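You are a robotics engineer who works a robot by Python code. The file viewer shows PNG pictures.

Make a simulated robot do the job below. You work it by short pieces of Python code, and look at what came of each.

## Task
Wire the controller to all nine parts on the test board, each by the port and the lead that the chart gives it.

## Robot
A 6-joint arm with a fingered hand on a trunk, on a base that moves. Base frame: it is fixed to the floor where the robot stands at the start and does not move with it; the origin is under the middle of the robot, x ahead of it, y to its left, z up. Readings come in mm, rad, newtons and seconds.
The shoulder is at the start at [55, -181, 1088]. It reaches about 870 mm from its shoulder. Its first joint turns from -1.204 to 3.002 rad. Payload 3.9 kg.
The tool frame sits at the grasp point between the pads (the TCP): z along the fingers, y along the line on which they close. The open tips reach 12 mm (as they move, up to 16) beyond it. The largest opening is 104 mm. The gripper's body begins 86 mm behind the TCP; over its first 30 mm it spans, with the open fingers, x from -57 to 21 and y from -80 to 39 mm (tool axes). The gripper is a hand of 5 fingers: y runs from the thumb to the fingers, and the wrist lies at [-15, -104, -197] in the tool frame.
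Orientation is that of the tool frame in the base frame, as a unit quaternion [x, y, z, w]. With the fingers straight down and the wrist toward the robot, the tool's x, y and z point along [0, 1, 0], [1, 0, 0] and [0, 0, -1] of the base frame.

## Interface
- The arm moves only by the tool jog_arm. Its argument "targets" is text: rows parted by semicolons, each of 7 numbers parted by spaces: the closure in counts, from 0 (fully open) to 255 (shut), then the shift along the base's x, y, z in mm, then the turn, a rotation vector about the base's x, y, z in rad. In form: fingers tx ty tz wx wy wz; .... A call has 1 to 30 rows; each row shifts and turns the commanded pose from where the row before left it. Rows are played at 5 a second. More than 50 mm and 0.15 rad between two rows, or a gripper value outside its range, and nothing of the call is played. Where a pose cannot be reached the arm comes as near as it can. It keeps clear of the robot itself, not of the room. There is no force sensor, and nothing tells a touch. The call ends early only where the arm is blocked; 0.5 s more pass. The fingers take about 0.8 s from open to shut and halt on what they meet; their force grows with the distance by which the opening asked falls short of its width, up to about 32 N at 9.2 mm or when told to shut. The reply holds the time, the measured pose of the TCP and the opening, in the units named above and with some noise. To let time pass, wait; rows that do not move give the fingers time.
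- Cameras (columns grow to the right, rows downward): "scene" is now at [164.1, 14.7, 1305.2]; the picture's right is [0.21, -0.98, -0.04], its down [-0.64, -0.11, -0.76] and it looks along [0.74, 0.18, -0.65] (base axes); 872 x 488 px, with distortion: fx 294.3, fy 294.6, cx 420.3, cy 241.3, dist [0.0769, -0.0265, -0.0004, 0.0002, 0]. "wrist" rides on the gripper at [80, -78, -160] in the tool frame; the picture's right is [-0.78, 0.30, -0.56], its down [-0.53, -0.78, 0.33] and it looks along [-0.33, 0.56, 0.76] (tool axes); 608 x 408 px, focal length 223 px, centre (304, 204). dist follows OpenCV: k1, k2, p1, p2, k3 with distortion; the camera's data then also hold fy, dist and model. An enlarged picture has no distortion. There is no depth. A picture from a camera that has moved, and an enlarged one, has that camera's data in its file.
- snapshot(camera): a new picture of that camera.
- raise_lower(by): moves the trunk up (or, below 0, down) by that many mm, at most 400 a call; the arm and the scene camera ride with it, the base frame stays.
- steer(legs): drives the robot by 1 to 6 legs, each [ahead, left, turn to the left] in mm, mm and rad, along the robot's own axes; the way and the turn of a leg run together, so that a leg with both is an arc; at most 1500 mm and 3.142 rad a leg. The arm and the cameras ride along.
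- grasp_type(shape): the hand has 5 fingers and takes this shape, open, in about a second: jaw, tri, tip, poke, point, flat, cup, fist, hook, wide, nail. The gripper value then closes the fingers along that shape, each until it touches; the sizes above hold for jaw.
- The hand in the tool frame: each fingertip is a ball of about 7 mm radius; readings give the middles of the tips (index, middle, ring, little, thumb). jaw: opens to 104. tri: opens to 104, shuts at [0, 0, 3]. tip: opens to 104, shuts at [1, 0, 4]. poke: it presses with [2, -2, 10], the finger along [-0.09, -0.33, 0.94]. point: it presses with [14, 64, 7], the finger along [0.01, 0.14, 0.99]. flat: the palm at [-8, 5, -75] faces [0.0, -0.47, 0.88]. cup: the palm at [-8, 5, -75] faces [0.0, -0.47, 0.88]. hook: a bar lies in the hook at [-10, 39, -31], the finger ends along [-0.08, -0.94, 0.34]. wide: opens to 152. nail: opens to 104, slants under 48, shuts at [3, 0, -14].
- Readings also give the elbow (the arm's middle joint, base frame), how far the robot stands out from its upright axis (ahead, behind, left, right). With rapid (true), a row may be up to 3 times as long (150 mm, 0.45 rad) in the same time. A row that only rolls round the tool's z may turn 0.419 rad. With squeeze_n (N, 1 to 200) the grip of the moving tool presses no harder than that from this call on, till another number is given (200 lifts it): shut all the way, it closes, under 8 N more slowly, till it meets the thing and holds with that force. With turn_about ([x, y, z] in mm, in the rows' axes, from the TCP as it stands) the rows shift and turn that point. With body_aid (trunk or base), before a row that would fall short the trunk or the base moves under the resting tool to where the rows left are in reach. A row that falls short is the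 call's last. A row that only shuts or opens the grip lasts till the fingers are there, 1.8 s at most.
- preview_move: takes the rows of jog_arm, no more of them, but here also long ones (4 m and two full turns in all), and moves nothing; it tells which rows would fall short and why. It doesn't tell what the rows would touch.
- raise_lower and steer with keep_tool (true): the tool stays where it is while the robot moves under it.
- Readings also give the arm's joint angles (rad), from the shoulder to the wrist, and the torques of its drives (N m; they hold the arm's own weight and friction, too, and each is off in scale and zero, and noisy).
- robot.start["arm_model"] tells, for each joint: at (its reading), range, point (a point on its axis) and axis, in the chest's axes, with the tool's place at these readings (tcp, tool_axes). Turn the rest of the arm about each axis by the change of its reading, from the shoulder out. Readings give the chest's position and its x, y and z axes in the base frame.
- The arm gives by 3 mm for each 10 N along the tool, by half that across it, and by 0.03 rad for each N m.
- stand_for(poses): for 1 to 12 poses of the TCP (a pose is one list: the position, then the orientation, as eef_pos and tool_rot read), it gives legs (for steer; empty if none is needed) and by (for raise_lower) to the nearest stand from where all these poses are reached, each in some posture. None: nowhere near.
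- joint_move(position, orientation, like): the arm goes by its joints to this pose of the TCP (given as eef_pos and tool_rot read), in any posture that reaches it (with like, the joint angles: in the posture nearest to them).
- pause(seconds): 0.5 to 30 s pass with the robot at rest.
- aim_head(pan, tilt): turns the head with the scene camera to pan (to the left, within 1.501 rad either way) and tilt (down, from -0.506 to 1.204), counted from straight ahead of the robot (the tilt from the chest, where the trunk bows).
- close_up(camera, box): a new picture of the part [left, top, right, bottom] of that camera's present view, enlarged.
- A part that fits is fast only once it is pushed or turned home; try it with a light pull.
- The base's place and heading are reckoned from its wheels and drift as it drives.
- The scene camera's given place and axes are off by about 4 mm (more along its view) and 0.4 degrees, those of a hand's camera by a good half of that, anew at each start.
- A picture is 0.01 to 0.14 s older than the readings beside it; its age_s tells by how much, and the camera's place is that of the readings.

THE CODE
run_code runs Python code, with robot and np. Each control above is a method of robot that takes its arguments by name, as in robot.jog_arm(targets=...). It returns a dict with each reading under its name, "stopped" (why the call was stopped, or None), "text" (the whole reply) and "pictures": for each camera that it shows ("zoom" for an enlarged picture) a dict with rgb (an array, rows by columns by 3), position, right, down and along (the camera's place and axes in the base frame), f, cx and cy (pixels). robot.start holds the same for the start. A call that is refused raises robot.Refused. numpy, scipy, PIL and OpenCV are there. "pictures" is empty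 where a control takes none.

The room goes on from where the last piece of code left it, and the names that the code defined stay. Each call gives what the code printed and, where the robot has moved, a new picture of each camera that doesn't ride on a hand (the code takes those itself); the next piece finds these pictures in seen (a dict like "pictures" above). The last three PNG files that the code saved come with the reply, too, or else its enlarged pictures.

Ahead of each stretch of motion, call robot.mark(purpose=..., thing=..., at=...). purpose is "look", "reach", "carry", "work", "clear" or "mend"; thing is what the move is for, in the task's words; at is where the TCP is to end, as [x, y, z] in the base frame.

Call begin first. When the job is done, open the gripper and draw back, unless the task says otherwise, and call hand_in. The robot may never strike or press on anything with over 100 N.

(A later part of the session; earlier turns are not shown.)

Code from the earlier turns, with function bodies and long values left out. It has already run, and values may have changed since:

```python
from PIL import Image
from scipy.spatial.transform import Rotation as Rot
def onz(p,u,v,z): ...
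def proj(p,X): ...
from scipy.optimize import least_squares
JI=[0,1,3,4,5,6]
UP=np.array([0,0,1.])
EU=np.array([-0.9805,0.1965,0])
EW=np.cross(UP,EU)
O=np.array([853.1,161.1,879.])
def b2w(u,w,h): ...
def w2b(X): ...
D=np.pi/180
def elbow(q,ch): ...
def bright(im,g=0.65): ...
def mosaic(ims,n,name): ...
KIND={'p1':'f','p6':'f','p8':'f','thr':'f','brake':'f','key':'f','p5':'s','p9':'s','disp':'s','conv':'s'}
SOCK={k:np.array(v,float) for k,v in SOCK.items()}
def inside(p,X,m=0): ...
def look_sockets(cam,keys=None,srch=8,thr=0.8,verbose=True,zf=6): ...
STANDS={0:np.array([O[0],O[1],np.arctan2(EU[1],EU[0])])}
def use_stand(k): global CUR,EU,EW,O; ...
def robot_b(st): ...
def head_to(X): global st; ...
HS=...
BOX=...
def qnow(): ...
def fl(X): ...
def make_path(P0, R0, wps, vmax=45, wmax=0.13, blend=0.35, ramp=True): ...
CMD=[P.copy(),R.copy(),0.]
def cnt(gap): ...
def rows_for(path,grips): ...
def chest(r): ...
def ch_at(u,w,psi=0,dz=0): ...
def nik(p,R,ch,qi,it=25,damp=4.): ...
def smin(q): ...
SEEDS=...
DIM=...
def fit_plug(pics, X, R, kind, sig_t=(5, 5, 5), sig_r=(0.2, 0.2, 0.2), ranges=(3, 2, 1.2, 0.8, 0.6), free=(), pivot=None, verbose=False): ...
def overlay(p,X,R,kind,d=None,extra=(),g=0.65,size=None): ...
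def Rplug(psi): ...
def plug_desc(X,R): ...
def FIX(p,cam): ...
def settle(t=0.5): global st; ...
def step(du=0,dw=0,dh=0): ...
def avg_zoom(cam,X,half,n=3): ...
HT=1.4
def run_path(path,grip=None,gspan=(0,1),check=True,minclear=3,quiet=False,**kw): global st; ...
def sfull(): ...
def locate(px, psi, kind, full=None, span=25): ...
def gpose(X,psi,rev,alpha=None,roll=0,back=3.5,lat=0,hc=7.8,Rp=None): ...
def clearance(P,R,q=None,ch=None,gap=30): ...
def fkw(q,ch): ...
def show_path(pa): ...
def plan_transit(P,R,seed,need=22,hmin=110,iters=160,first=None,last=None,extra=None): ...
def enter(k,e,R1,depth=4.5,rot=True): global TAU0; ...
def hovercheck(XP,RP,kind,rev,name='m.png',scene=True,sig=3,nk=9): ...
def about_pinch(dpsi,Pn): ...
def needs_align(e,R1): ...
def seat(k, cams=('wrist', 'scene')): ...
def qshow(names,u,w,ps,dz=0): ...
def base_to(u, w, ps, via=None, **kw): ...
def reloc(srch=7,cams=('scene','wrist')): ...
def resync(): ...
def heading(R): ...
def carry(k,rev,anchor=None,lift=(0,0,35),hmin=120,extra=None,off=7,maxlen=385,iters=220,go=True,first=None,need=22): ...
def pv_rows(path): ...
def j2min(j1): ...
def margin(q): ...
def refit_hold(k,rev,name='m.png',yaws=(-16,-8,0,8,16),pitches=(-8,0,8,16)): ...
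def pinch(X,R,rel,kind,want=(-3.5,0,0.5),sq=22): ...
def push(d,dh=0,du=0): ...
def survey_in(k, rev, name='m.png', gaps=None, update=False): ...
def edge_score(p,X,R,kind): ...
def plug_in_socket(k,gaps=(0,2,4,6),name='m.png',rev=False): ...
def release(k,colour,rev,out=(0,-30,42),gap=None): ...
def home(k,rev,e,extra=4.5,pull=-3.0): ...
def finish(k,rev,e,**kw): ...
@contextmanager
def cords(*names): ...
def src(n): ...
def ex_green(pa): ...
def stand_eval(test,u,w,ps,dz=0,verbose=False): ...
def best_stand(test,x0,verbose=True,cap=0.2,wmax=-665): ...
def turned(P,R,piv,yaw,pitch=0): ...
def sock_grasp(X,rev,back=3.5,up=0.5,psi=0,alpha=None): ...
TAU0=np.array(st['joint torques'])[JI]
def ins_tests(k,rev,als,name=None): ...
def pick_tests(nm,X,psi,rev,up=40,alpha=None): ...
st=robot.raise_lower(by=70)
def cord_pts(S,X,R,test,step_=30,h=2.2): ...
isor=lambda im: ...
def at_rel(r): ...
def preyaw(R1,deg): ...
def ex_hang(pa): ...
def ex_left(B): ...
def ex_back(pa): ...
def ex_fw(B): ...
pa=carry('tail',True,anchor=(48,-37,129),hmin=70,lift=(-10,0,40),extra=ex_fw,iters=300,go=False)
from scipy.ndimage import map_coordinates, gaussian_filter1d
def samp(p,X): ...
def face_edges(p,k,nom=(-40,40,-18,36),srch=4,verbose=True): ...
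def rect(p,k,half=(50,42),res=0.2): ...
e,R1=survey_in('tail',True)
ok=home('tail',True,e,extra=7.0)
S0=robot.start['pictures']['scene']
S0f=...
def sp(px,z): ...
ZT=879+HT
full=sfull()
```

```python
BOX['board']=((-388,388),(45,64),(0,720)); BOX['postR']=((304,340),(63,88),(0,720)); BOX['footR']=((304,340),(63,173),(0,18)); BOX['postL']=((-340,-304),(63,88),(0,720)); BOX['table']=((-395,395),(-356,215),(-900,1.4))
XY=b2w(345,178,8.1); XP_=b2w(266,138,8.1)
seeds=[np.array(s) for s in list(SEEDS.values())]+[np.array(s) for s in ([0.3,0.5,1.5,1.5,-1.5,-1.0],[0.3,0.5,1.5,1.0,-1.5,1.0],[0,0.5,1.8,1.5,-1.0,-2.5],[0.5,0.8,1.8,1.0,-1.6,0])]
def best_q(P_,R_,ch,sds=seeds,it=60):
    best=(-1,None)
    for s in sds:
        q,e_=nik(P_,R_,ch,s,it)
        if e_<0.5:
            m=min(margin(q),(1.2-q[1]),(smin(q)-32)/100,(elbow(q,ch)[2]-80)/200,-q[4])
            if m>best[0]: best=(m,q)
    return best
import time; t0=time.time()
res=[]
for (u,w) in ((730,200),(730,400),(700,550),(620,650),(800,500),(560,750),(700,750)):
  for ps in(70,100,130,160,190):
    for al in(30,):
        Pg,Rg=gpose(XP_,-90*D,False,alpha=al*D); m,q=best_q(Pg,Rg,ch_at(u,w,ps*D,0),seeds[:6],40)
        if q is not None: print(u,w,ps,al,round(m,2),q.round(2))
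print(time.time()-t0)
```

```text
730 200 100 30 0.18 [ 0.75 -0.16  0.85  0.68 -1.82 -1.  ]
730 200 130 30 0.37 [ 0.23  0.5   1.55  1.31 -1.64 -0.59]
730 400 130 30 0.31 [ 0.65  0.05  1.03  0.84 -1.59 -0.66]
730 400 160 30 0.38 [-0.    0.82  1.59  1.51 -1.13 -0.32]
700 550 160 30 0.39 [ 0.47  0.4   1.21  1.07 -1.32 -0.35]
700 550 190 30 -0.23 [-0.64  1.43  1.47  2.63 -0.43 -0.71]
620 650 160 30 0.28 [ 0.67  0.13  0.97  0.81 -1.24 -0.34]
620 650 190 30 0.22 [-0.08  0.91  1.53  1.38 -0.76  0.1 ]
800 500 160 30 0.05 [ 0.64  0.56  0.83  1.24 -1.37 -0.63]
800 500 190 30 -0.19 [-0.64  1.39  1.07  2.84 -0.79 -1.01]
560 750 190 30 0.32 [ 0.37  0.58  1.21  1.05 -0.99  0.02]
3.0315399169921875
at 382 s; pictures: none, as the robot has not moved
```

```python
SEEDS['Bp']=[0.3,0.4,1.4,1.2,-1.55,-0.55]
tb={}
for nm,X in(('purple',XP_),('yellow',XY)):
    Pg,Rg=gpose(X,-90*D,False,alpha=38*D); tb[nm]=((Pg,Rg),'Bp'); tb[nm+'up']=((Pg+UP*150+EW*15,Rg),'Bp')
res=[]
for u in(745,770):
  for w in(250,300,350,400,450):
    for ps in(120,130,140,150,160):
        o=stand_eval(tb,u,w,ps,0); k=min(o,key=o.get); res.append((o[k],u,w,ps,k))
res.sort(reverse=True); print(*res[:10],sep='\n')
u,w,ps=res[0][1:4]; ch=ch_at(u,w,ps*D,0)
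for n,((P_,R_),sd) in tb.items():
    q,e_=nik(P_,R_,ch,np.array(SEEDS[sd]),60); print(n,q.round(2),elbow(q,ch).round(),[(round(a),b,c) for a,b,c in clearance(P_,R_,q,ch)[:5]])
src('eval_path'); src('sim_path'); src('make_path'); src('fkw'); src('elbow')
```

```text
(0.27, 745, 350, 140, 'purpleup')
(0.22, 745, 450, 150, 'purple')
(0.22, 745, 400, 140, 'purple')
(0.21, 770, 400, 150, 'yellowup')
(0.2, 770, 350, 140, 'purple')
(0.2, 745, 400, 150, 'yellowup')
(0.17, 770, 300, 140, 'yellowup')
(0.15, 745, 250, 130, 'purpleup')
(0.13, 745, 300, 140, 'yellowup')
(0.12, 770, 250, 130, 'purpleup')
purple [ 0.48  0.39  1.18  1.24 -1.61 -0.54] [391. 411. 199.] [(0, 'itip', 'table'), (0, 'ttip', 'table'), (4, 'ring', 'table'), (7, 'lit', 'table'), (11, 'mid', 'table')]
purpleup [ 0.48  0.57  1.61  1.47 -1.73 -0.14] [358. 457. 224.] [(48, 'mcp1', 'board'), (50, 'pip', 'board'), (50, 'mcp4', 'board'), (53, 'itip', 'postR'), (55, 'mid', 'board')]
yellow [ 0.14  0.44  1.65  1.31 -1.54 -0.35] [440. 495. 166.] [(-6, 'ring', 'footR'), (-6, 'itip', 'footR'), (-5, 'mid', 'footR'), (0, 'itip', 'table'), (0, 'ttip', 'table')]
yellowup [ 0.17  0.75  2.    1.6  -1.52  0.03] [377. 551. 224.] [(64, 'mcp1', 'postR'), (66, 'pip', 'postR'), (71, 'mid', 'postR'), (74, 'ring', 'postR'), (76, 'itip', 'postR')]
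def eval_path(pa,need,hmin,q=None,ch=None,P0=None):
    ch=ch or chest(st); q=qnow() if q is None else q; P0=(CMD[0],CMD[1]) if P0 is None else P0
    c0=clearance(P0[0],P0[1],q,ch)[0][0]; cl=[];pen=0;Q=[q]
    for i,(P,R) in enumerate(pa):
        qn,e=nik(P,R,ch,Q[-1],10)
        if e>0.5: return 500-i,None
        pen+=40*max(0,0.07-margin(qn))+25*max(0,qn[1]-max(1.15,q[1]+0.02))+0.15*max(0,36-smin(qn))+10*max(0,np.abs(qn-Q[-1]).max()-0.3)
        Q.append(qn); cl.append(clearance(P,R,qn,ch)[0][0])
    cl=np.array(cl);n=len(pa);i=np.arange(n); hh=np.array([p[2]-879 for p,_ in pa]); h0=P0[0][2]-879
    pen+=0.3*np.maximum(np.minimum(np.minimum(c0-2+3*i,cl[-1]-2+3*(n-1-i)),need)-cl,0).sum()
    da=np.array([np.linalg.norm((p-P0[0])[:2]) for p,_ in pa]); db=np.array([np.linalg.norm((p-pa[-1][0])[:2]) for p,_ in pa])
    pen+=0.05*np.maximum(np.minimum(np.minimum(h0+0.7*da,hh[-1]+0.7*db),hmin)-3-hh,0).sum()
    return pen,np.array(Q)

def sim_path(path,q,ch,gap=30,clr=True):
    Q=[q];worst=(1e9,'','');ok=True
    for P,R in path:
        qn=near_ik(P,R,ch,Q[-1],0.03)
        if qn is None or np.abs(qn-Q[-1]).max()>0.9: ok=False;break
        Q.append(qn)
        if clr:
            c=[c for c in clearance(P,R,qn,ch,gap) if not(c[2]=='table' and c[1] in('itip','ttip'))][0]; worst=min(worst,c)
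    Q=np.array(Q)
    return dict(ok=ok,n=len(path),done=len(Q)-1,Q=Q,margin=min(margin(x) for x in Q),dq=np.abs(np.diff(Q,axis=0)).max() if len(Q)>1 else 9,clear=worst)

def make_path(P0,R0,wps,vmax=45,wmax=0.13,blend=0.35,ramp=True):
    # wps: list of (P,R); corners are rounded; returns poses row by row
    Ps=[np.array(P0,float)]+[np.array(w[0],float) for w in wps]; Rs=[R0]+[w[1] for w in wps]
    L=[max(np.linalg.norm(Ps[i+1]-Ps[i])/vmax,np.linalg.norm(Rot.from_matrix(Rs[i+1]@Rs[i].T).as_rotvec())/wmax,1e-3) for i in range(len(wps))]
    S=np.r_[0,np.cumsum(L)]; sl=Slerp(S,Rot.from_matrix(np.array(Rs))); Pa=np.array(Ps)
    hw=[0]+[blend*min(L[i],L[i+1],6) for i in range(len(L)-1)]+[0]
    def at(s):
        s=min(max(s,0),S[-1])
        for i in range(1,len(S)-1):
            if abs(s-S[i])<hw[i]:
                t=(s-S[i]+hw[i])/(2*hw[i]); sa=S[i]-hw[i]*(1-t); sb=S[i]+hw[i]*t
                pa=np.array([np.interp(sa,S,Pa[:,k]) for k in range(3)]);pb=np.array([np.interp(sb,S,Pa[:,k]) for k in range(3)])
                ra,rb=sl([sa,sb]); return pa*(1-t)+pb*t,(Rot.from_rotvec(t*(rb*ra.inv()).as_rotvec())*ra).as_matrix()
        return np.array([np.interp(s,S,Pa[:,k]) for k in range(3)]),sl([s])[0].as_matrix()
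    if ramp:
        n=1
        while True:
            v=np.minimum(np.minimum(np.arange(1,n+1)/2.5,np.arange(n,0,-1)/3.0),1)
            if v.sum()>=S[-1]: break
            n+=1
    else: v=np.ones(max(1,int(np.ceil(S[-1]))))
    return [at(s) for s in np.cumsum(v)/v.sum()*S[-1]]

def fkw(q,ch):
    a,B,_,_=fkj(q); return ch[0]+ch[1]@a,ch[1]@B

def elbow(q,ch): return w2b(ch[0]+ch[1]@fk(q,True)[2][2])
at 382 s; pictures: none, as the robot has not moved
```

```python
BOX['cab']=((1155,1420),(320,1490),(-900,1100)); BOX['bench']=((-400,270),(275,1800),(-900,-60)); BOX['scoot']=((-250,200),(800,1800),(-900,800))
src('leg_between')
SB=(755,360,141)
def T_of(u,w,ps):
    c,Rb=ch_at(u,w,ps*D,0); return b2w(u,w,0),Rb
def carry_over(P,R,A,B):
    (a,Ra),(b,Rb)=T_of(*A),T_of(*B); M=Rb@Ra.T; return b+M@(P-a),M@R
def here(): r=robot_b(st); return (r[0],r[1],r[2]/D)
def arc(A,B,n=14):
    th=(B[2]-A[2])*D; d=complex(B[0]-A[0],B[1]-A[1])
    f=(lambda t:t) if abs(th)<1e-4 else (lambda t:(np.exp(1j*th*t)-1)/(np.exp(1j*th)-1))
    return [(A[0]+(d*f(t)).real,A[1]+(d*f(t)).imag,A[2]+(B[2]-A[2])*t) for t in np.linspace(0,1,n)]
def boxd(p,b): return np.hypot(max(b[0][0]-p[0],0,p[0]-b[0][1]),max(b[1][0]-p[1],0,p[1]-b[1][1]))
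def sweep(stands,q,dz=0):
    for A,B in zip(stands[:-1],stands[1:]):
        wb=(1e9,''); wa=(1e9,); hs=[]
        for s_ in arc(A,B):
            ch=ch_at(s_[0],s_[1],s_[2]*D,dz); P_,R_=fkw(q,ch); wa=min(wa,clearance(P_,R_,q,ch)[0]); hs.append(w2b(P_))
            for k in('table','cab','bench'): wb=min(wb,(boxd(s_,BOX[k])-284,k))
        print(np.round(B),'base',round(wb[0]),wb[1],'arm',round(wa[0]),wa[1:],'hand',np.round(hs[len(hs)//2]),np.round(hs[-1]))
Pg,Rg=gpose(XP_,-90*D,False,alpha=38*D); PT,RT=b2w(300,235,250),Rg
qT,e_=nik(PT,RT,ch_at(SB[0],SB[1],SB[2]*D,0),np.array(SEEDS['Bp']),60); print(qT.round(2),margin(qT),smin(qT),qnow().round(2))
Pn,Rn=carry_over(PT,RT,SB,here()); print(w2b(Pn).round())
route=[here(),(700,-760,28),(790,-200,42),(770,330,65),SB]
sweep(route,qT)
```

```text
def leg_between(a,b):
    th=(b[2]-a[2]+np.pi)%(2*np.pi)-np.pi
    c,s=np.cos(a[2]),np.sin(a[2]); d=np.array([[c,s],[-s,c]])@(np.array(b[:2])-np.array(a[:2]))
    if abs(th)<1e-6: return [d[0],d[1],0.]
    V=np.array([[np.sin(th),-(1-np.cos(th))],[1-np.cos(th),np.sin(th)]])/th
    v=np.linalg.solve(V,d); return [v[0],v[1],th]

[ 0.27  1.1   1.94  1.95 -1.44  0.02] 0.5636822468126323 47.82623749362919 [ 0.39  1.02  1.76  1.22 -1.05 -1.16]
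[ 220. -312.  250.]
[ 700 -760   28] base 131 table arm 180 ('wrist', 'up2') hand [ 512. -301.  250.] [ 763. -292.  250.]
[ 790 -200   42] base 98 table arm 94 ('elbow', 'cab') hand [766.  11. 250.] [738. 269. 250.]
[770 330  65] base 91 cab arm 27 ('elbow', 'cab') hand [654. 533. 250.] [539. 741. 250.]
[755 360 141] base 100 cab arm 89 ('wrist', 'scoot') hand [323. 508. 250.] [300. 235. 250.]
at 382 s; pictures: none, as the robot has not moved
```

```python
PT=b2w(275,240,215); qT,e_=nik(PT,RT,ch_at(SB[0],SB[1],SB[2]*D,0),np.array(SEEDS['Bp']),60); print(qT.round(2))
route=[here(),(700,-760,28),(790,-200,55),(760,260,100),SB]
sweep(route,qT)
Pn,Rn=carry_over(PT,RT,SB,here()); print(w2b(Pn).round())
pa=plan_transit(Pn,Rn,'Bp',hmin=200,iters=200,first=[(step(-5,-60,0),CMD[1])]); print(np.array([w2b(p) for p,_ in pa]).round().T)
```

```text
[ 0.27  1.02  1.82  1.88 -1.51 -0.08]
[ 700 -760   28] base 131 table arm 158 ('wrist', 'up2') hand [ 526. -280.  215.] [ 777. -271.  215.]
[ 790 -200   55] base 111 table arm 133 ('elbow', 'cab') hand [733.  29. 215.] [637. 270. 215.]
[760 260 100] base 84 table arm 123 ('wrist', 'scoot') hand [487. 417. 215.] [319. 484. 215.]
[755 360 141] base 84 table arm 121 ('pip', 'postR') hand [273. 356. 215.] [275. 240. 215.]
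[ 234. -291.  215.]
transit rows 15 penalty 5.86 [ 203.1  -85.1  221.4    0.3  256.2 -258.1  244.3    0.6]
ok True n 15 dq 0.3 margin 0.46 (52.46100395261548, 'itip', 'pl_tail') smin 23 j2max 1.31
[[ 310.  278.  222.  225.  244.  248.  239.  234.]
 [ -79. -112. -102. -157. -225. -266. -284. -291.]
 [ 284.  267.  232.  231.  238.  234.  222.  215.]
 [ 385.  350.  287.  290.  311.  320.  320.  320.]
 [-252. -281. -257. -285. -318. -321. -300. -289.]
 [ 334.  331.  331.  363.  396.  407.  399.  390.]]
Traceback (most recent call last):
  File "code199", line 5, in <module>
    pa=plan_transit(Pn,Rn,'Bp',hmin=200,iters=200,first=[(step(-5,-60,0),CMD[1])]); print(np.array([w2b(p) for p,_ in pa]).round().T)
  File "code62", line 43, in plan_transit
    if best[1]>3: show_path(best[2]); raise RuntimeError('no good transit')
                                      ^^^^^^^^^^^^^^^^^^^^^^^^^^^^^^^^^^^^^
RuntimeError: no good transit
at 382 s; pictures: none, as the robot has not moved
```

```python
def joint_path(qs,P1=None,R1=None,ch=None,vmax=46,wmax=0.138,P0=None,R0=None,n=24):
    ch=ch or chest(st); P0=CMD[0] if P0 is None else P0; R0=CMD[1] if R0 is None else R0
    qs=np.array(qs); m=len(qs)-1
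    from math import comb
    Q=[sum(comb(m,k)*t**k*(1-t)**(m-k)*qs[k] for k in range(m+1)) for t in np.linspace(0,1,n+1)]
    F=[fkw(q,ch) for q in Q]; P1=F[-1][0] if P1 is None else P1; R1=F[-1][1] if R1 is None else R1
    d0,d1=P0-F[0][0],P1-F[-1][0]; r0=Rot.from_matrix(R0@F[0][1].T).as_rotvec(); r1=Rot.from_matrix(R1@F[-1][1].T).as_rotvec()
    wps=[(F[i][0]+d0*(1-t)+d1*t,Rot.from_rotvec(r0*(1-t)+r1*t).as_matrix()@F[i][1]) for i,t in enumerate(np.linspace(0,1,n+1))][1:]
    return make_path(P0,R0,wps,vmax=vmax,wmax=wmax)
qT=nik(Pn,Rn,chest(st),qT,40)[0]
pa=joint_path([qnow(),qT],Pn,Rn); show_path(pa)
print(robot.preview_move(targets='; '.join(rows_for(pa,[CMD[2]]*len(pa))[0]))['text'][:100])
```

```text
ok True n 13 dq 0.1 margin 0.47 (40.38121969277206, 'itip', 'pl_tail') smin 54 j2max 1.02
[[ 307.  291.  274.  258.  246.  237.  234.]
 [ -68.  -99. -139. -181. -225. -269. -291.]
 [ 278.  253.  232.  218.  212.  212.  215.]
 [ 383.  369.  355.  343.  334.  324.  320.]
 [-239. -257. -273. -284. -290. -290. -289.]
 [ 334.  338.  348.  360.  374.  386.  390.]]
every row is in reach
fingertips at the last pose, as now bent (base frame): [[697.0, 481.0, 1091.0]
at 382 s; pictures: scene
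```

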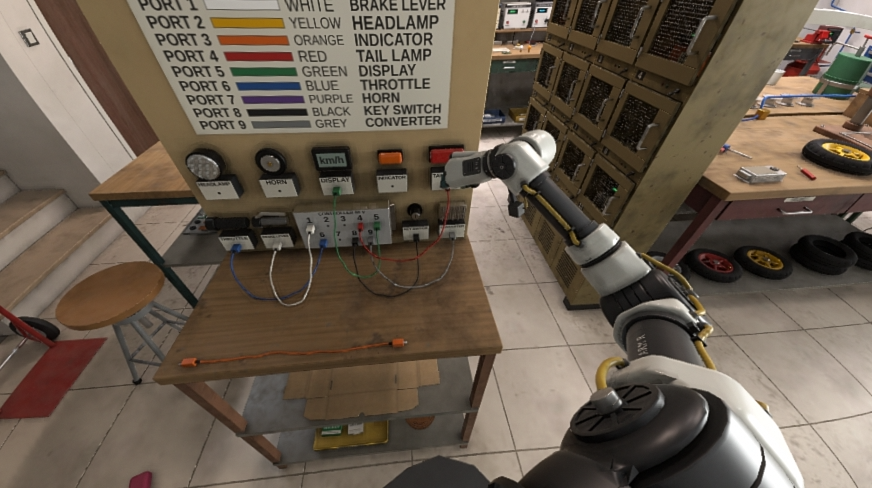

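```python
n_=len(pa); pa2=[(p+UP*22*np.sin(np.pi*(i+1)/n_),r) for i,(p,r) in enumerate(pa)]
robot.mark(purpose='reach',thing='purple lead behind the board',at=fl(XP_))
run_path(pa2,grip=cnt(DIM['r']['W']+14))
base_to(790,-200,55*D,via=[(700,-760,28*D)]); resync()
head_to(b2w(250,0,170)); print(st['head pan, tilt']); reloc(14,cams=('scene',))
ims=seat('tail',cams=('scene',)); z=avg_zoom('scene',b2w(*SOCK['tail'])-EW*8,22,3)
mosaic([ims[0],bright(z['rgb'],0.7)],2,'m.png')
```

```text
sim True 13 margin 0.47 dq 0.1 smin 52 clear 43 ('itip', 'pl_tail') q [ 0.3   0.99  1.8   1.86 -1.54 -0.08]
t 384.6 q [ 0.29  1.01  1.8   1.88 -1.53 -0.09]
steer [[-237.04 -486.88   -0.  ]
 [ 363.13 -442.56    0.47]] None False [ 788.871 -195.86     0.962]
settled [639.6 275.4 215.8] err [5.  1.1 0.8] [ 3. -8.  3.] gap 28.7 [-0.1, 20.3, 4.6] [-0.2, -20.9, 2.6]
[0.291, 0.791]
reloc [0] shift [0. 0. 0.] rms 0.0
reloc [0] shift [0. 0. 0.] rms 0.0
robot [ 788.889 -195.959    0.962]
tie scene [] shift [0. 0. 0.] None
SEAT tail gap -0.39 at [300.66  -0.6  245.3 ] head 1.9 pitch 3.3 roll -0.2 [0.4] [112]
at 395 s; pictures: scene, m.png
```

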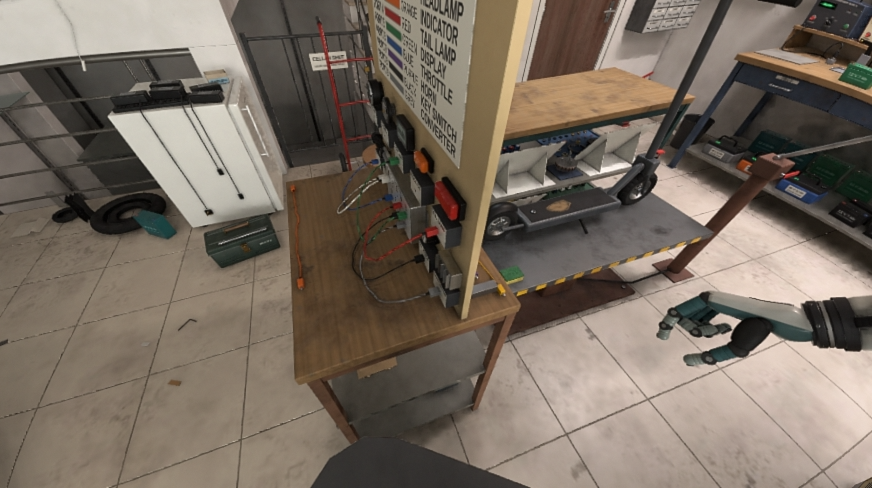

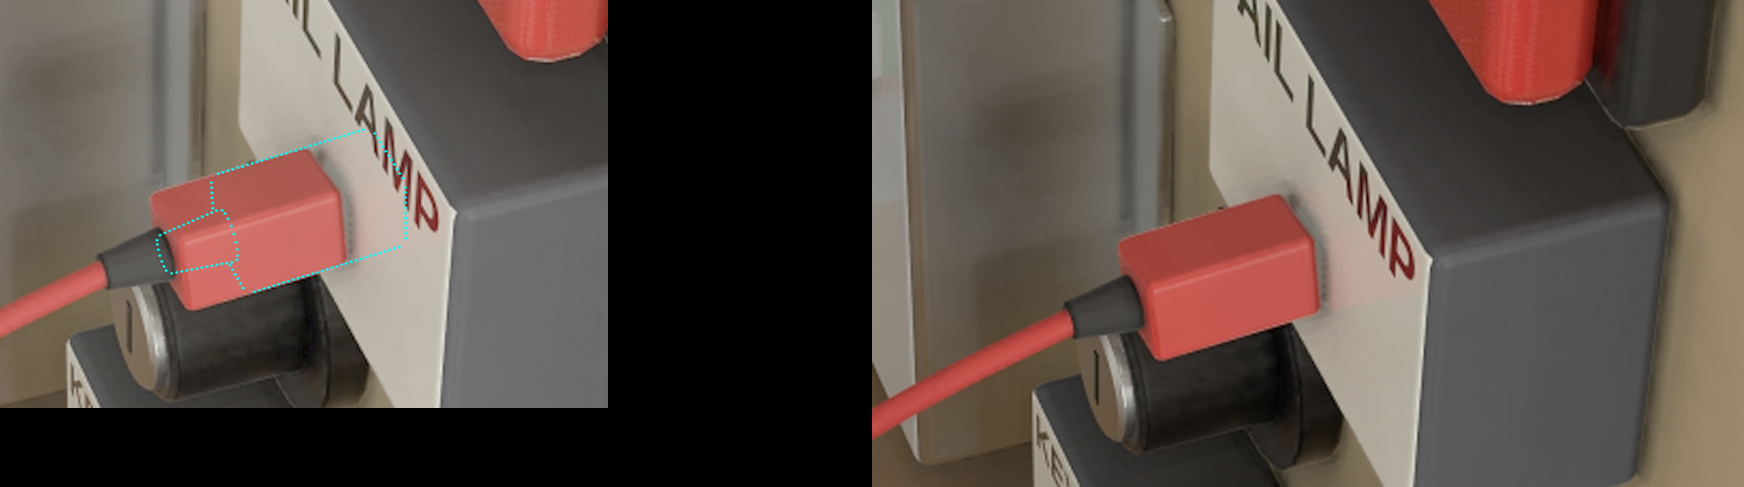

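```python
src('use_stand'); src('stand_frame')
def shift_for(obs):
    # obs: (pic,px,board point); solve a shift (u,w) and keep the heading
    def res(x): return np.concatenate([proj(p,b2w(*(np.array(B)+[x[0],x[1],x[2]])))-np.array(px) for p,px,B in obs]+[[x[2]*3]])
    s=least_squares(res,np.zeros(3)); print('board shift',s.x.round(2),s.fun.round(1)); return s.x
c=SOCK['tail']; d=shift_for([(z,(558,260),c+[40.6,0,33.8]),(z,(339,169),c+[-40.3,0,-18.6])])
k=max(STANDS)+1; STANDS[k]=STANDS[CUR].copy(); STANDS[k][:2]+=(EU*d[0]+EW*d[1])[:2]; use_stand(k)
v=look_sockets('scene',keys=['ind','horn','head','p2','p3','p7'],srch=8,thr=0.8,verbose=True)
ims=seat('tail',cams=('scene',)); Image.fromarray(ims[0]).save('m.png'); print(robot_b(st))
```

```text
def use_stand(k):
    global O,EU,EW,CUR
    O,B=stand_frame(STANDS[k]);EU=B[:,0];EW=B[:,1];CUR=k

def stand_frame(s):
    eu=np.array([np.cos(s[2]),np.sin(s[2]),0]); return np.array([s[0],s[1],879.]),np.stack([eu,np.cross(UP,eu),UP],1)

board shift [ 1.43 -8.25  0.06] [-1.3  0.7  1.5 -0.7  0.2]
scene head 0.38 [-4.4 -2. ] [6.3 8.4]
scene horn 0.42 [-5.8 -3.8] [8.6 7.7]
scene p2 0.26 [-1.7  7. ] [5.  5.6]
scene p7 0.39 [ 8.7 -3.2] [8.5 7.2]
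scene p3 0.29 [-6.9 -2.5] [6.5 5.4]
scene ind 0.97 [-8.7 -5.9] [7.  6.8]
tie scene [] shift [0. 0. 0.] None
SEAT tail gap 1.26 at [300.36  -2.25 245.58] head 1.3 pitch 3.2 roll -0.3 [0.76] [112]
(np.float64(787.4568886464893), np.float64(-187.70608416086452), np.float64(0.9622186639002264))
at 395 s; pictures: m.png
```

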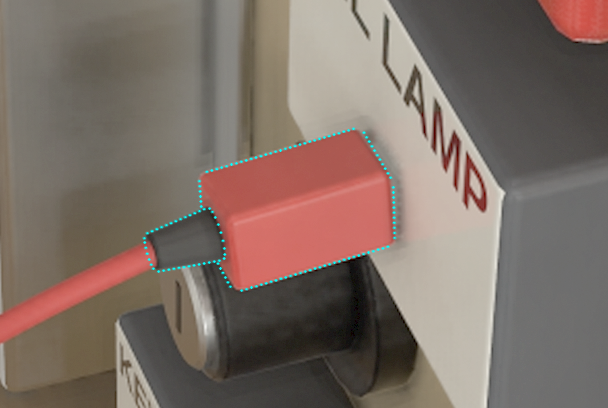

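```python
FACE={k:(-40.5,40.5,-19.0,33.9) for k in('head','horn','disp','ind','tail','thr','brake','key','conv')}
def face_pts(k,n=(14,20)):
    r=FACE[k]; c=SOCK[k] if k in SOCK else np.array([0,0,0.]); P=[];N=[]
    for i,(ax,sg) in enumerate(((0,-1),(0,1),(2,-1),(2,1))):
        o=2-ax; rng=np.linspace(r[2]+3,r[3]-3,n[0]) if ax==0 else np.linspace(r[0]+3,r[1]-3,n[1])
        for t in rng:
            p=np.zeros(3); p[ax]=r[i]; p[o]=t; nn=np.zeros(3); nn[ax]=sg; P.append(c+p); N.append(nn)
    return np.array(P),np.array(N)
def Bw(P): return O+np.asarray(P)@np.stack([EU,EW,UP],0)
def moved(p,m,c0):
    Rd=Rot.from_rotvec(m[3:]).as_matrix(); q=dict(p); q['position']=c0+m[:3]+Rd@(p['position']-c0); q['right'],q['down'],q['along']=Rd@p['right'],Rd@p['down'],Rd@p['along']; return q
def face_obs(p,k,rng_mm):
    P,N=face_pts(k,(14,20) if k!='ctrl' else (30,60)); X=Bw(P); T=np.cross(N,[0,1,0]); uv=proj(p,X); tv=proj(p,Bw(P+T))-uv; tv/=np.linalg.norm(tv,axis=1)[:,None]
    nv=np.c_[-tv[:,1],tv[:,0]]; nv*=np.sign(((proj(p,Bw(P+N))-uv)*nv).sum(1))[:,None]
    sc=p['f']/((X-p['position'])@p['along']); g=np.log(p['rgb'].astype(float).mean(2)+8); H,W=g.shape; out=[]
    for x,u_,n_,s_ in zip(X,uv,nv,sc):
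        t=np.arange(-(rng_mm*s_+7),rng_mm*s_+7,0.5); pts=u_+t[:,None]*n_
        if pts.min()<1 or pts[:,0].max()>W-2 or pts[:,1].max()>H-2: continue
        row=map_coordinates(g,[pts[:,1],pts[:,0]],order=1); d=-gaussian_filter1d(row,2.0,order=1); j=d[12:-12].argmax()+12
        if d[j]>0.02 and row[j-6]>np.log(95) and 12<j<len(t)-13: out.append((x,pts[j],n_,s_))
    return out
def face_fit(pics,rngs=(4,2.5,1.2,0.7),sig=(3,0.004),verbose=True):
    c0=next(iter(pics.values()))['position']; m=np.zeros(6)
    for r in rngs:
        obs={k:face_obs(moved(p,m,c0),k.split('#')[0],r) for k,p in pics.items()}; obs={k:[np.array(a) for a in zip(*o)] for k,o in obs.items() if len(o)>3}
        if not obs: return (lambda p:p),m,0
        def res(m): return np.concatenate([((proj(moved(pics[k],m,c0),o[0])-o[1])*o[2]).sum(1)/o[3]/(0.2*r+0.05) for k,o in obs.items()]+[m[:3]/sig[0],m[3:]/sig[1]])
        s=least_squares(res,m,x_scale=[1,1,1,.002,.002,.002],loss='cauchy'); m=s.x
    f=s.fun[:-6]; inl=(np.abs(f)<1.5)
    if verbose: print('faces',{k:len(o[0]) for k,o in obs.items()},'inliers',inl.sum(),'/',len(f),'m',np.array([m[:3]@EU,m[:3]@EW,m[2]]).round(1),(m[3:]*1000).round(1))
    return (lambda p:moved(p,m,c0)),m,int(inl.sum())
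def face_pics(cam,keys,half=52,n=2):
    full=FIX(robot.snapshot(camera=cam)['pictures'][cam],cam); out={}
    for k in keys:
        c=b2w(*SOCK[k])+UP*7
        if (c-full['position'])@full['along']>20 and inside(full,c[None],12): out[k]=avg_zoom(cam,c,half,n)
    return out
def gap_of(k,p):
    kind=KIND[k]; X0=b2w(*SOCK[k])-EW*DIM[kind]['L']/2; old=dict(DIM[kind]); DIM[kind].update(nl=0.01,cl=0.005)
    try:
        ps=p if isinstance(p,list) else [p]
        X,R,inf=fit_plug(ps,X0,Rplug(0),kind,sig_t=(3,0.3,0.3),sig_r=(.03,.04,.03),ranges=(2.5,1.5,1,.7,.5,.4)); im=overlay(ps[0],X,R,kind,g=0.6)
    finally: DIM[kind]=old
    print('SEAT',k.ljust(5),'gap',round(float(-(X-X0)@EW),2),plug_desc(X,R),inf['inl']); return im
FP=face_pics('scene',['tail','ind','disp','conv','key','horn'])
fx,m,n_=face_fit(FP,sig=(8,0.015))
ims=[gap_of(k,fx(avg_zoom('scene',b2w(*SOCK[k])-EW*12,30,3))) for k in('tail','conv','key','disp','p5','p9','p4','p8','p1')]
mosaic(ims,3,'m.png')
```

```text
faces {'tail': 61, 'ind': 67, 'disp': 59, 'conv': 59, 'key': 60, 'horn': 68} inliers 374 / 374 m [-1.8 -4.6  1.1] [  0.4   1.1 -10.8]
SEAT tail  gap 1.22 at [300.34  -2.21 245.62] head 0.9 pitch 3.1 roll -0.4 [0.78]
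SEAT conv  gap 0.8 at [327.48  -1.89  63.47] head -1.3 pitch 0.9 roll 0.1 [0.77]
SEAT key   gap 0.73 at [211.93  -1.81  63.14] head -0.2 pitch 1.6 roll -0.8 [0.68]
SEAT disp  gap 0.83 at [ -0.17  -1.87 246.33] head -0.0 pitch 0.1 roll -0.3 [0.71]
SEAT p5    gap 0.9 at [ 95.89 -13.9  129.15] head -0.3 pitch 0.7 roll -0.2 [0.7]
SEAT p9    gap -0.38 at [ 71.79 -12.62  73.33] head -0.7 pitch 0.3 roll 0.4 [0.69]
SEAT p4    gap 0.98 at [ 47.92 -13.93 129.14] head 0.4 pitch 0.5 roll -0.6 [0.78]
SEAT p8    gap 0.46 at [ 24.07 -13.46  73.05] head -0.0 pitch 1.1 roll -0.1 [0.53]
SEAT p1    gap 0.61 at [-95.94 -13.61 129.16] head 1.1 pitch 0.1 roll 0.9 [0.63]
at 395 s; pictures: m.png
```

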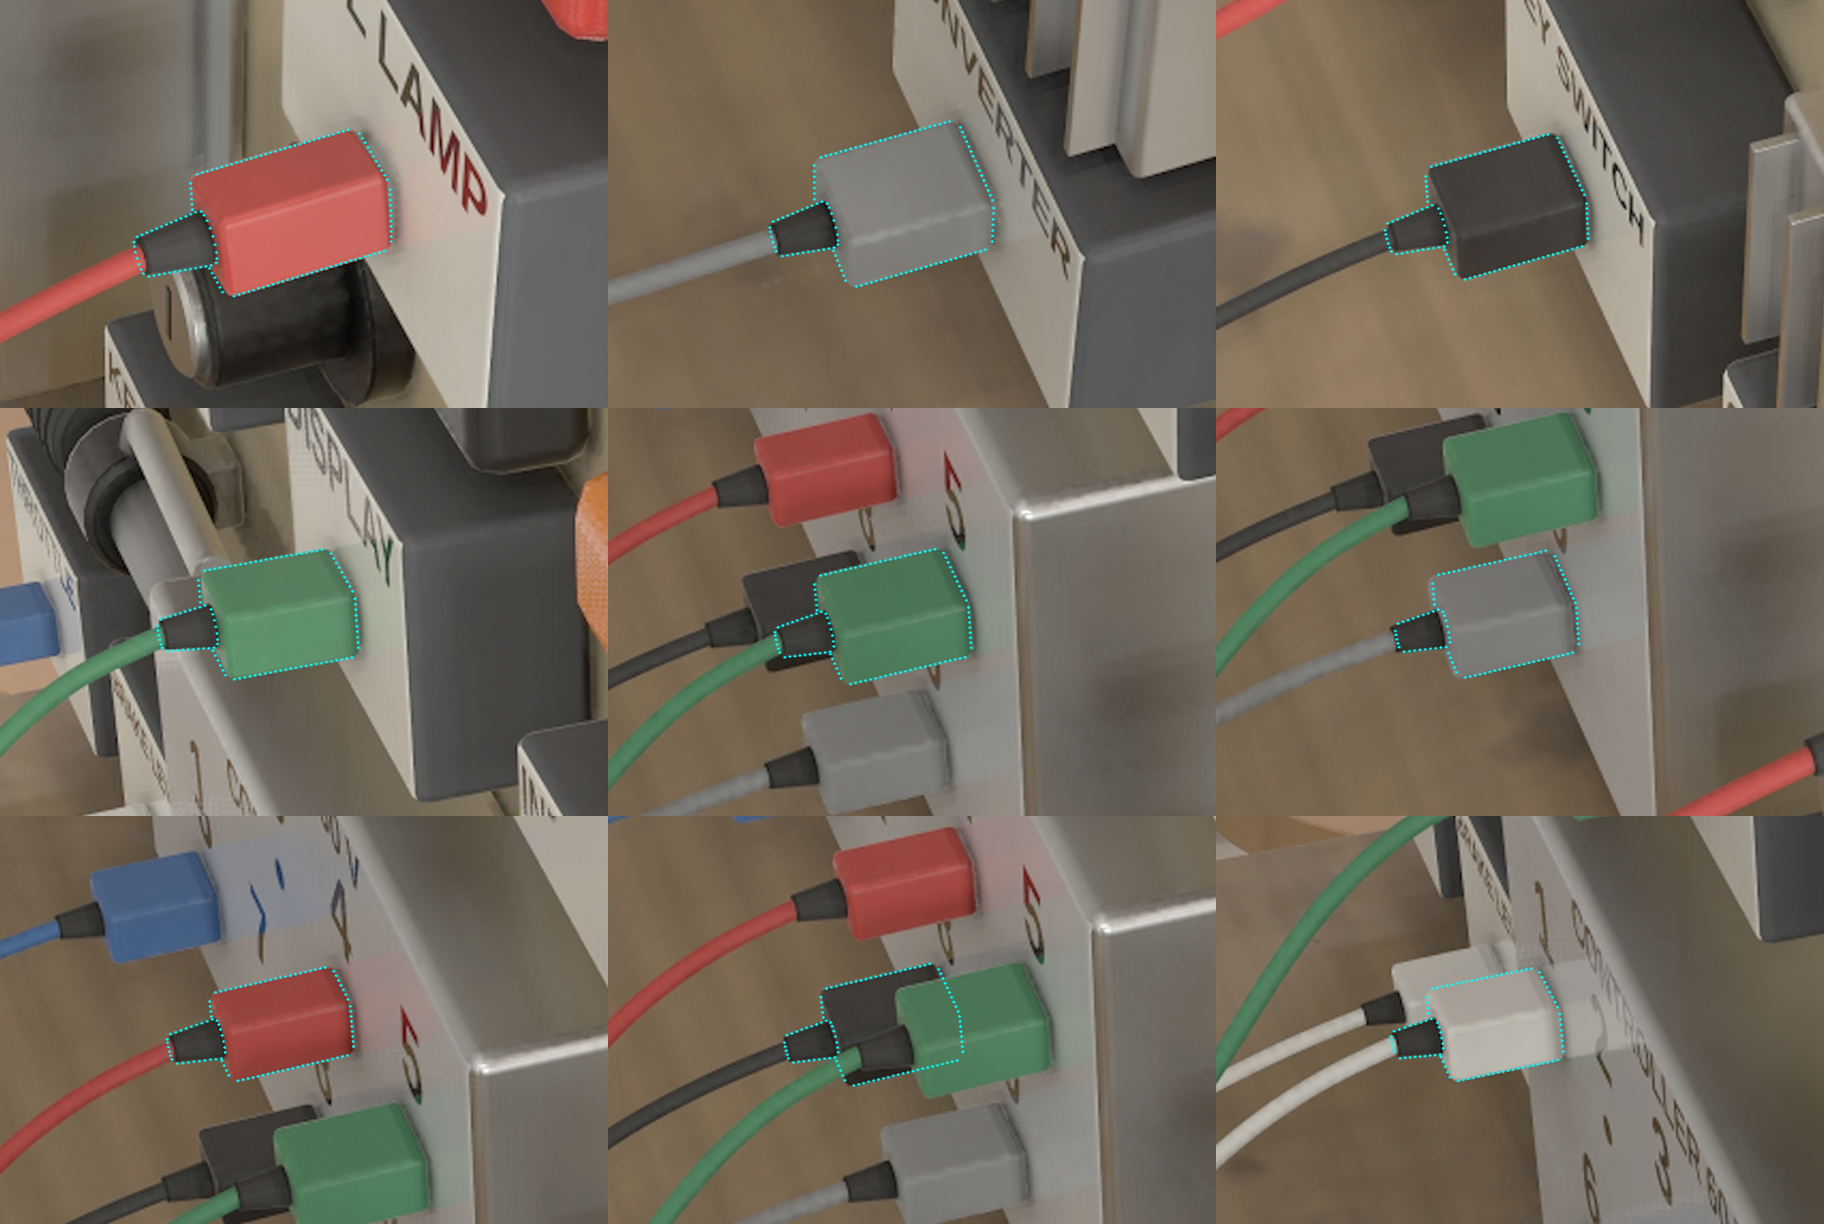

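```python
def refix(m,c0):
    Rd=Rot.from_rotvec(m[3:]).as_matrix(); ref=b2w(0,0,120); r2=c0+Rd.T@(ref-c0-m[:3])
    k=max(STANDS)+1; STANDS[k]=np.array([r2[0],r2[1],STANDS[CUR][2]-m[5]]); use_stand(k); print('robot',np.round(here(),1))
refix(m,next(iter(FP.values()))['position'])
sweep([here(),(765,260,100),(758,362,141)],qnow())
base_to(758,362,141*D,via=[(765,260,100*D)]); resync()
head_to(b2w(230,150,20)); print(st['head pan, tilt'])
full=sfull(); Image.fromarray(full['rgb']).resize((1744,976),Image.LANCZOS).save('m.png')
```

```text
robot [ 786.  -193.1   54.5]
[765 260 100] base 89 table arm 122 ('wrist', 'scoot') hand [486. 424. 218.] [320. 487. 218.]
[758 362 141] base 89 table arm 122 ('wrist', 'scoot') hand [273. 359. 218.] [274. 241. 218.]
steer [[ 123.67 -449.02    0.79]
 [ -46.73  -93.42    0.72]] None False [751.99  365.037   2.464]
settled [276.1 245.4 215.4] err [ 5.5 -3.  -0.5] [ 3.  2. -1.] gap 28.7 [-0.1, 20.3, 4.6] [-0.2, -20.9, 2.6]
[-0.524, 0.916]
at 402 s; pictures: scene, m.png
```

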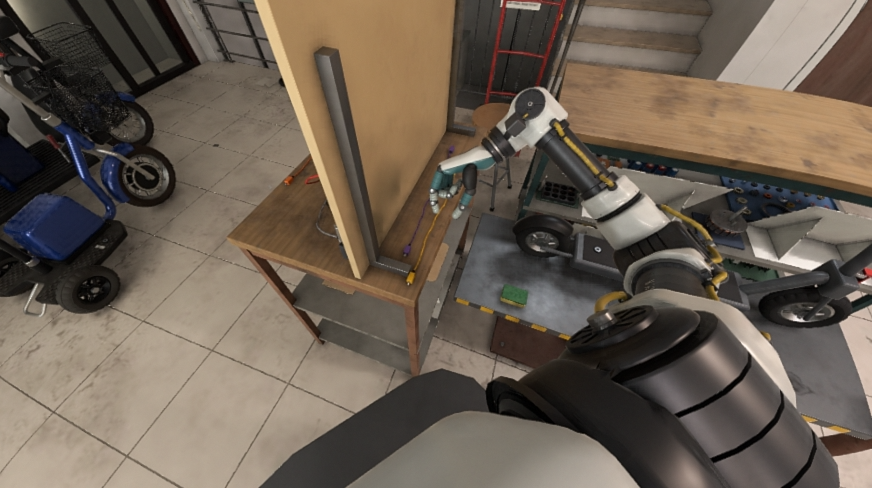

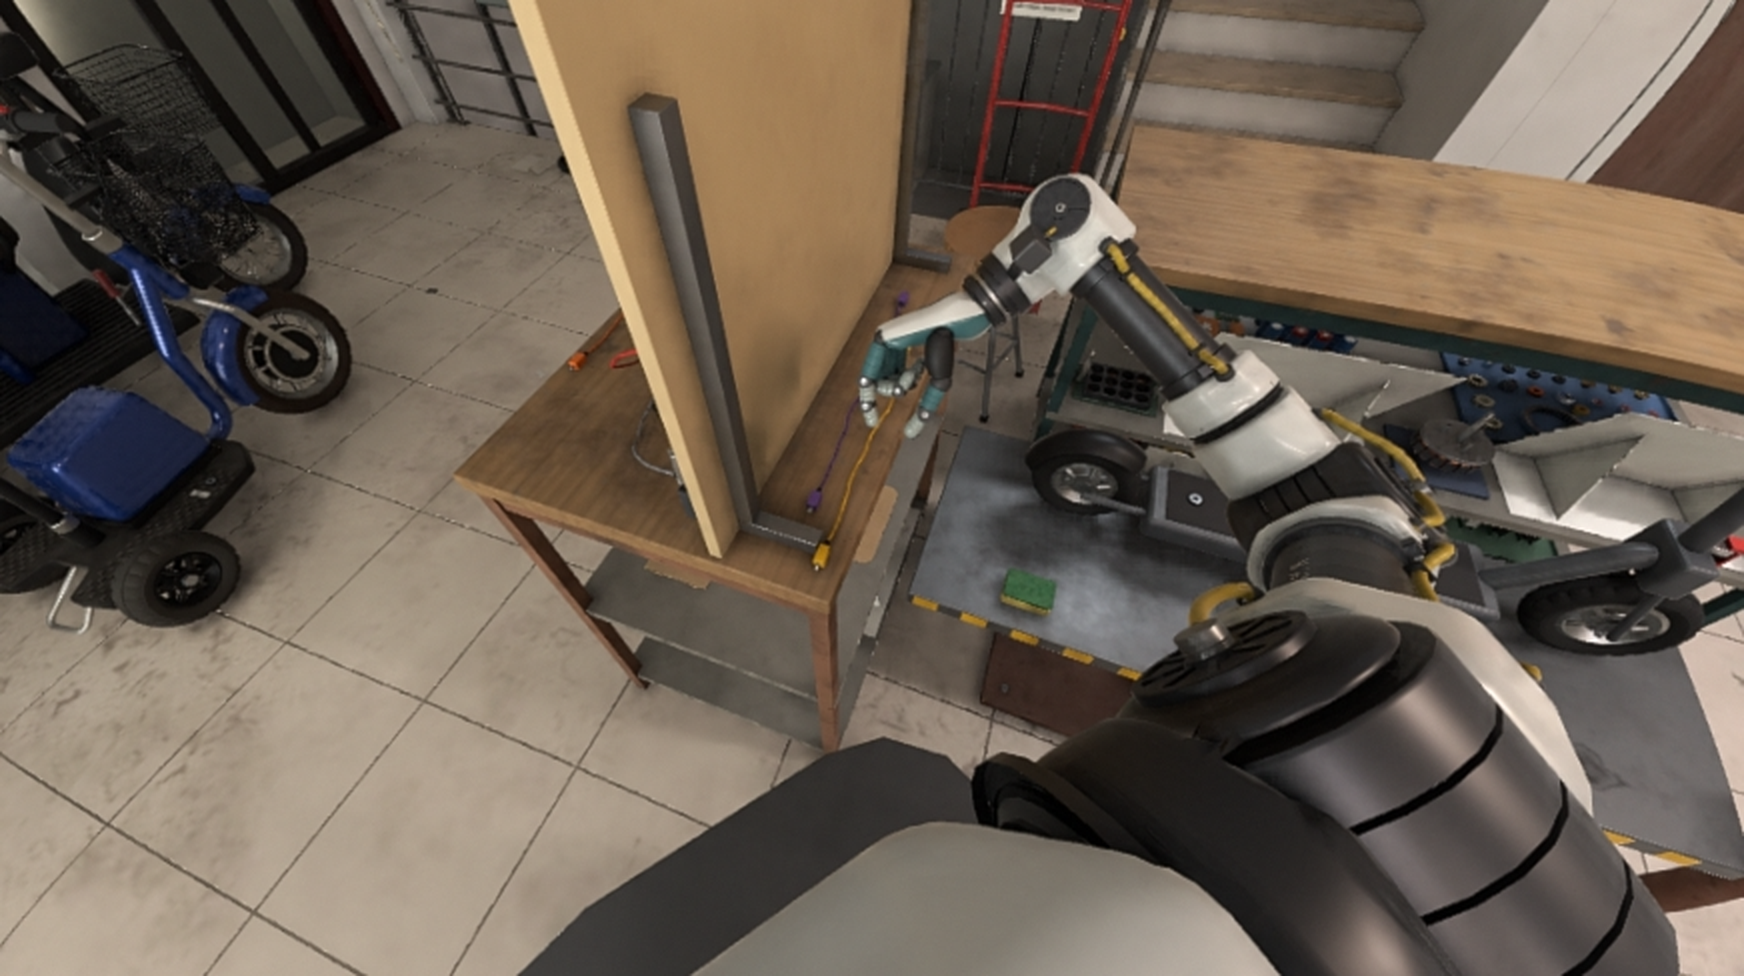

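```python
def fp(px,z): return w2b(onz(full,px[0]/2,px[1]/2,z))
for nm,px,z_ in [('tab FR',(456,476),ZT),('tab BR',(833,603),ZT),('board front',(709,553),ZT),('board back',(722,557),ZT),('board back far',(893,262),ZT),('foot a',(748,535),ZT),('leg BR',(830,750),0)]: print(nm.ljust(16),fp(px,z_).round())
XP_,RP_,im1=locate((815/2,498/2),-88,'r',full); XY,RY,im2=locate((822/2,553/2),-88,'r',full)
Z=avg_zoom('scene',(XP_+XY)/2,85,3)
mosaic([im1,im2],2,'n.png'); Image.fromarray(bright(Z['rgb'],0.7)).resize((1744,974),Image.LANCZOS).save('m.png')
```

```text
tab FR           [ 399. -344.    1.]
tab BR           [395. 219.   1.]
board front      [386.  44.   1.]
board back       [386.  62.   1.]
board back far   [-323.   62.    1.]
foot a           [344.  78.   1.]
leg BR           [ 362.  184. -879.]
located at [265.59 140.67   8.1 ] head -87.5 pitch 0.0 roll 0.0 0.9
located at [341.6  183.06   8.1 ] head -88.4 pitch -0.0 roll 0.0 0.89
at 402 s; pictures: n.png, m.png
```

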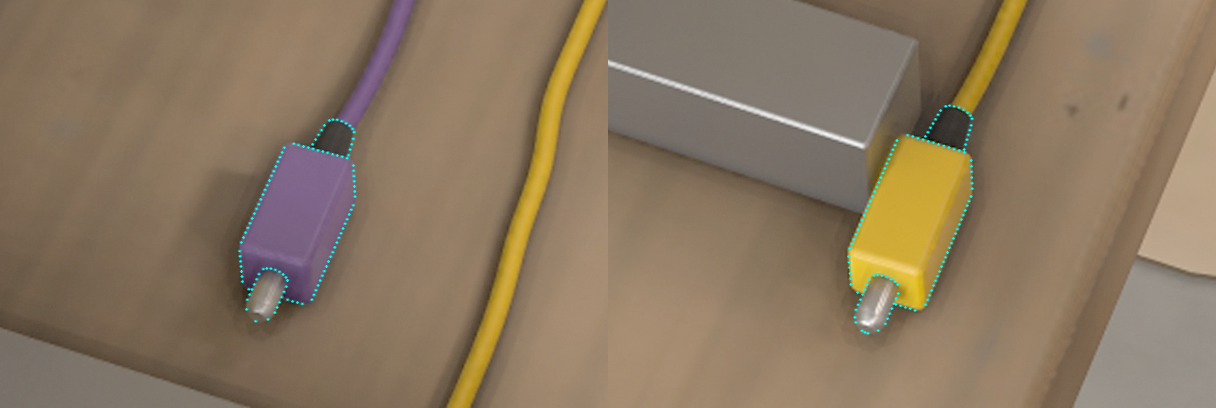

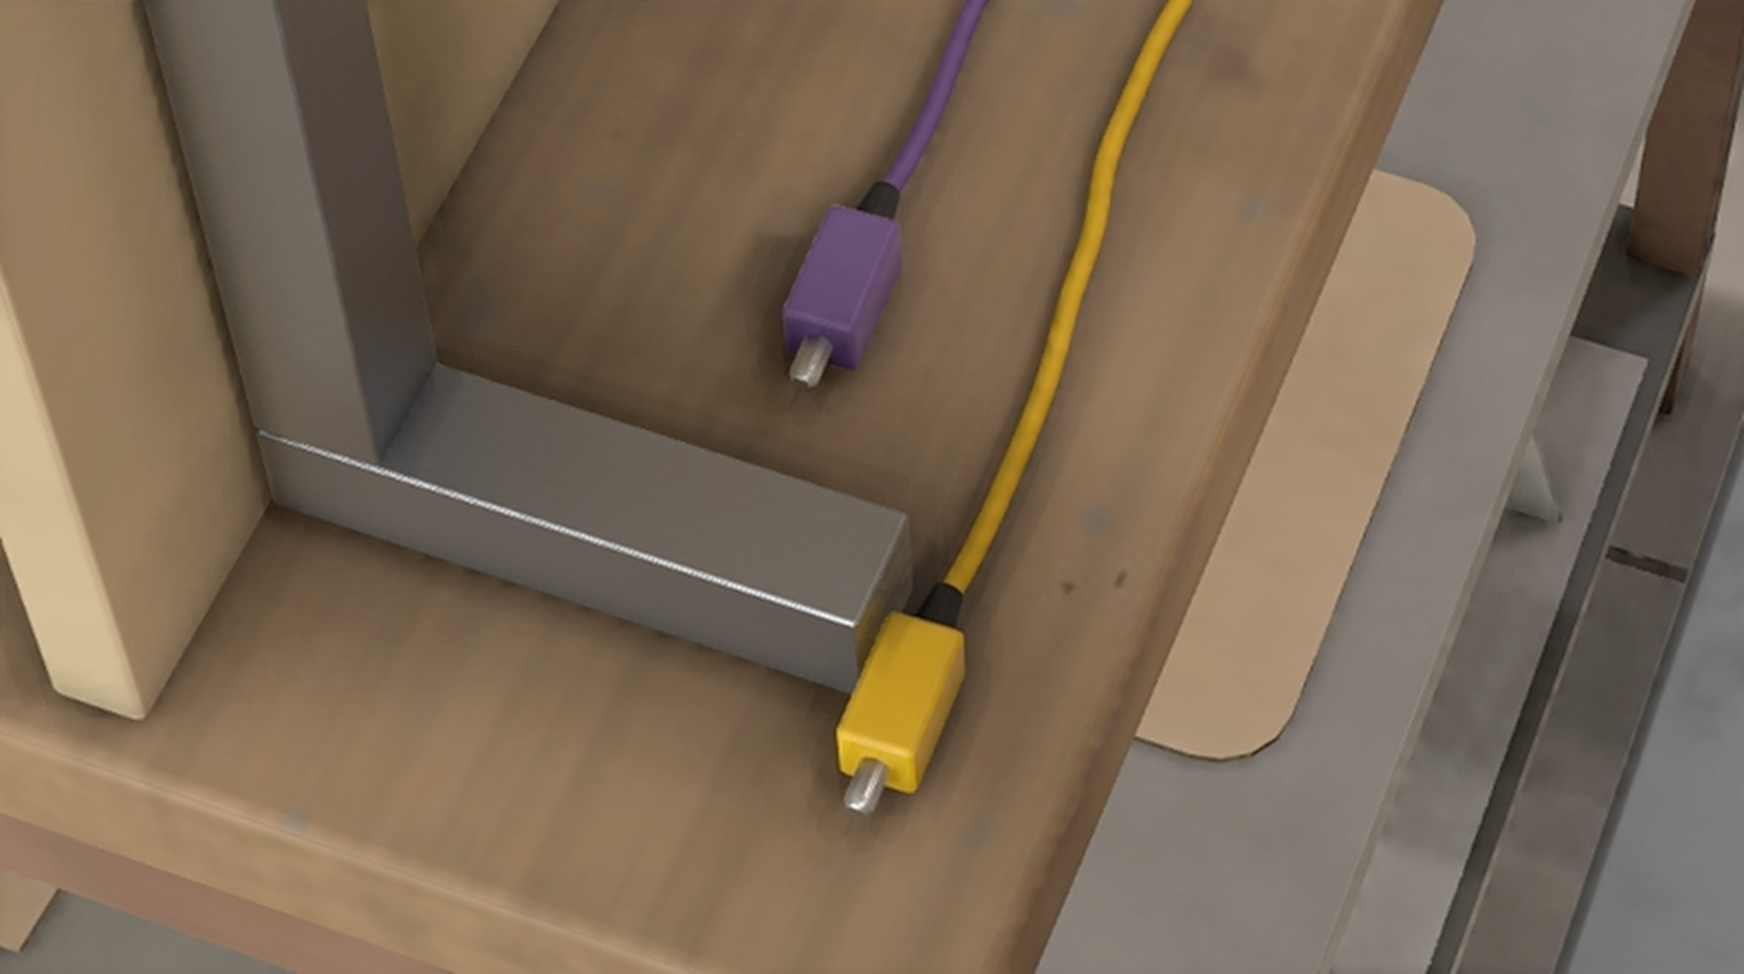

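```python
print(w2b(onz(Z,857/2,692/2,ZT)).round(),w2b(onz(Z,274/2,503/2,ZT)).round(),[w2b(onz(Z,855/2,625/2,ZT+h)).round() for h in(14,18,22)],w2b(onz(Z,906/2,516/2,ZT+18)).round())
def reach2(XP,RP,kind,rev,thing,seed,gap=None,hmin=110,lat=0,alpha=None,hover=3.0,back=4.0,up=42,**kw):
    global TAU0
    Pg,Rg=gpose(XP,heading(RP),rev,alpha=alpha,back=back,lat=lat,Rp=RP)
    pa=plan_transit(Pg+UP*up,Rg,seed,hmin=hmin,last=[(Pg+UP*(hover+9),Rg)],**kw)+[(Pg+UP*(hover+3),Rg),(Pg+UP*hover,Rg)]
    print(np.array([w2b(p) for p,_ in pa]).round().T)
    robot.mark(purpose='reach',thing=thing,at=fl(Pg))
    run_path(pa,grip=cnt(gap or DIM[kind]['W']+14),gspan=(0,0.6)); settle(); TAU0=np.array(st['joint torques'])[JI]
    return hovercheck(XP,RP,kind,rev)
COL='purple'
X,R,rel=reach2(XP_,RP_,'r',False,'purple lead, near plug','Bp',hmin=60,alpha=39*D,hover=3,iters=150)
```

```text
[339. 174.   1.] [340.  63.   1.] [array([334., 172.,  15.]), array([336., 173.,  19.]), array([339., 174.,  23.])] [313. 173.  19.]
transit rows 13 penalty 0.0 [252.5 102.  133.    1.2 310.9 212.8 185.9   0.5]
[[274. 269. 262. 260. 265. 279. 294. 298. 292. 278. 264. 259. 259. 259. 259.]
 [231. 200. 162. 135. 132. 152. 181. 193. 186. 167. 147. 140. 140. 140. 140.]
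 [207. 189. 168. 152. 148. 157. 168. 161. 137. 101.  65.  38.  23.  17.  14.]]
sim True 15 margin 0.3 dq 0.29 smin 51 clear 6 ('ring', 'table') q [ 0.61  0.38  0.98  1.21 -1.64 -0.64]
t 405.4 q [ 0.61  0.38  0.98  1.22 -1.64 -0.64]
settled [260.3 137.6  14.3] err [ 1.1 -2.8  0.2] [ 1.  4. -4.] gap 28.9 [-0.1, 20.3, 4.6] [-0.2, -20.9, 2.6]
tie wrist [] shift [0. 0. 0.] None
tie scene [] shift [0. 0. 0.] None
at [265.31 140.48   7.85] head -87.4 pitch -0.0 roll 0.2 [0.18, 0.86] tips [[-2.9, -20.6, 2.4], [-4.0, 20.6, 3.7]] pinch [-3.3 -0.3  4. ] true-cmd [ 0.5 -0.4 -0.4]
at 406 s; pictures: scene, m.png
```

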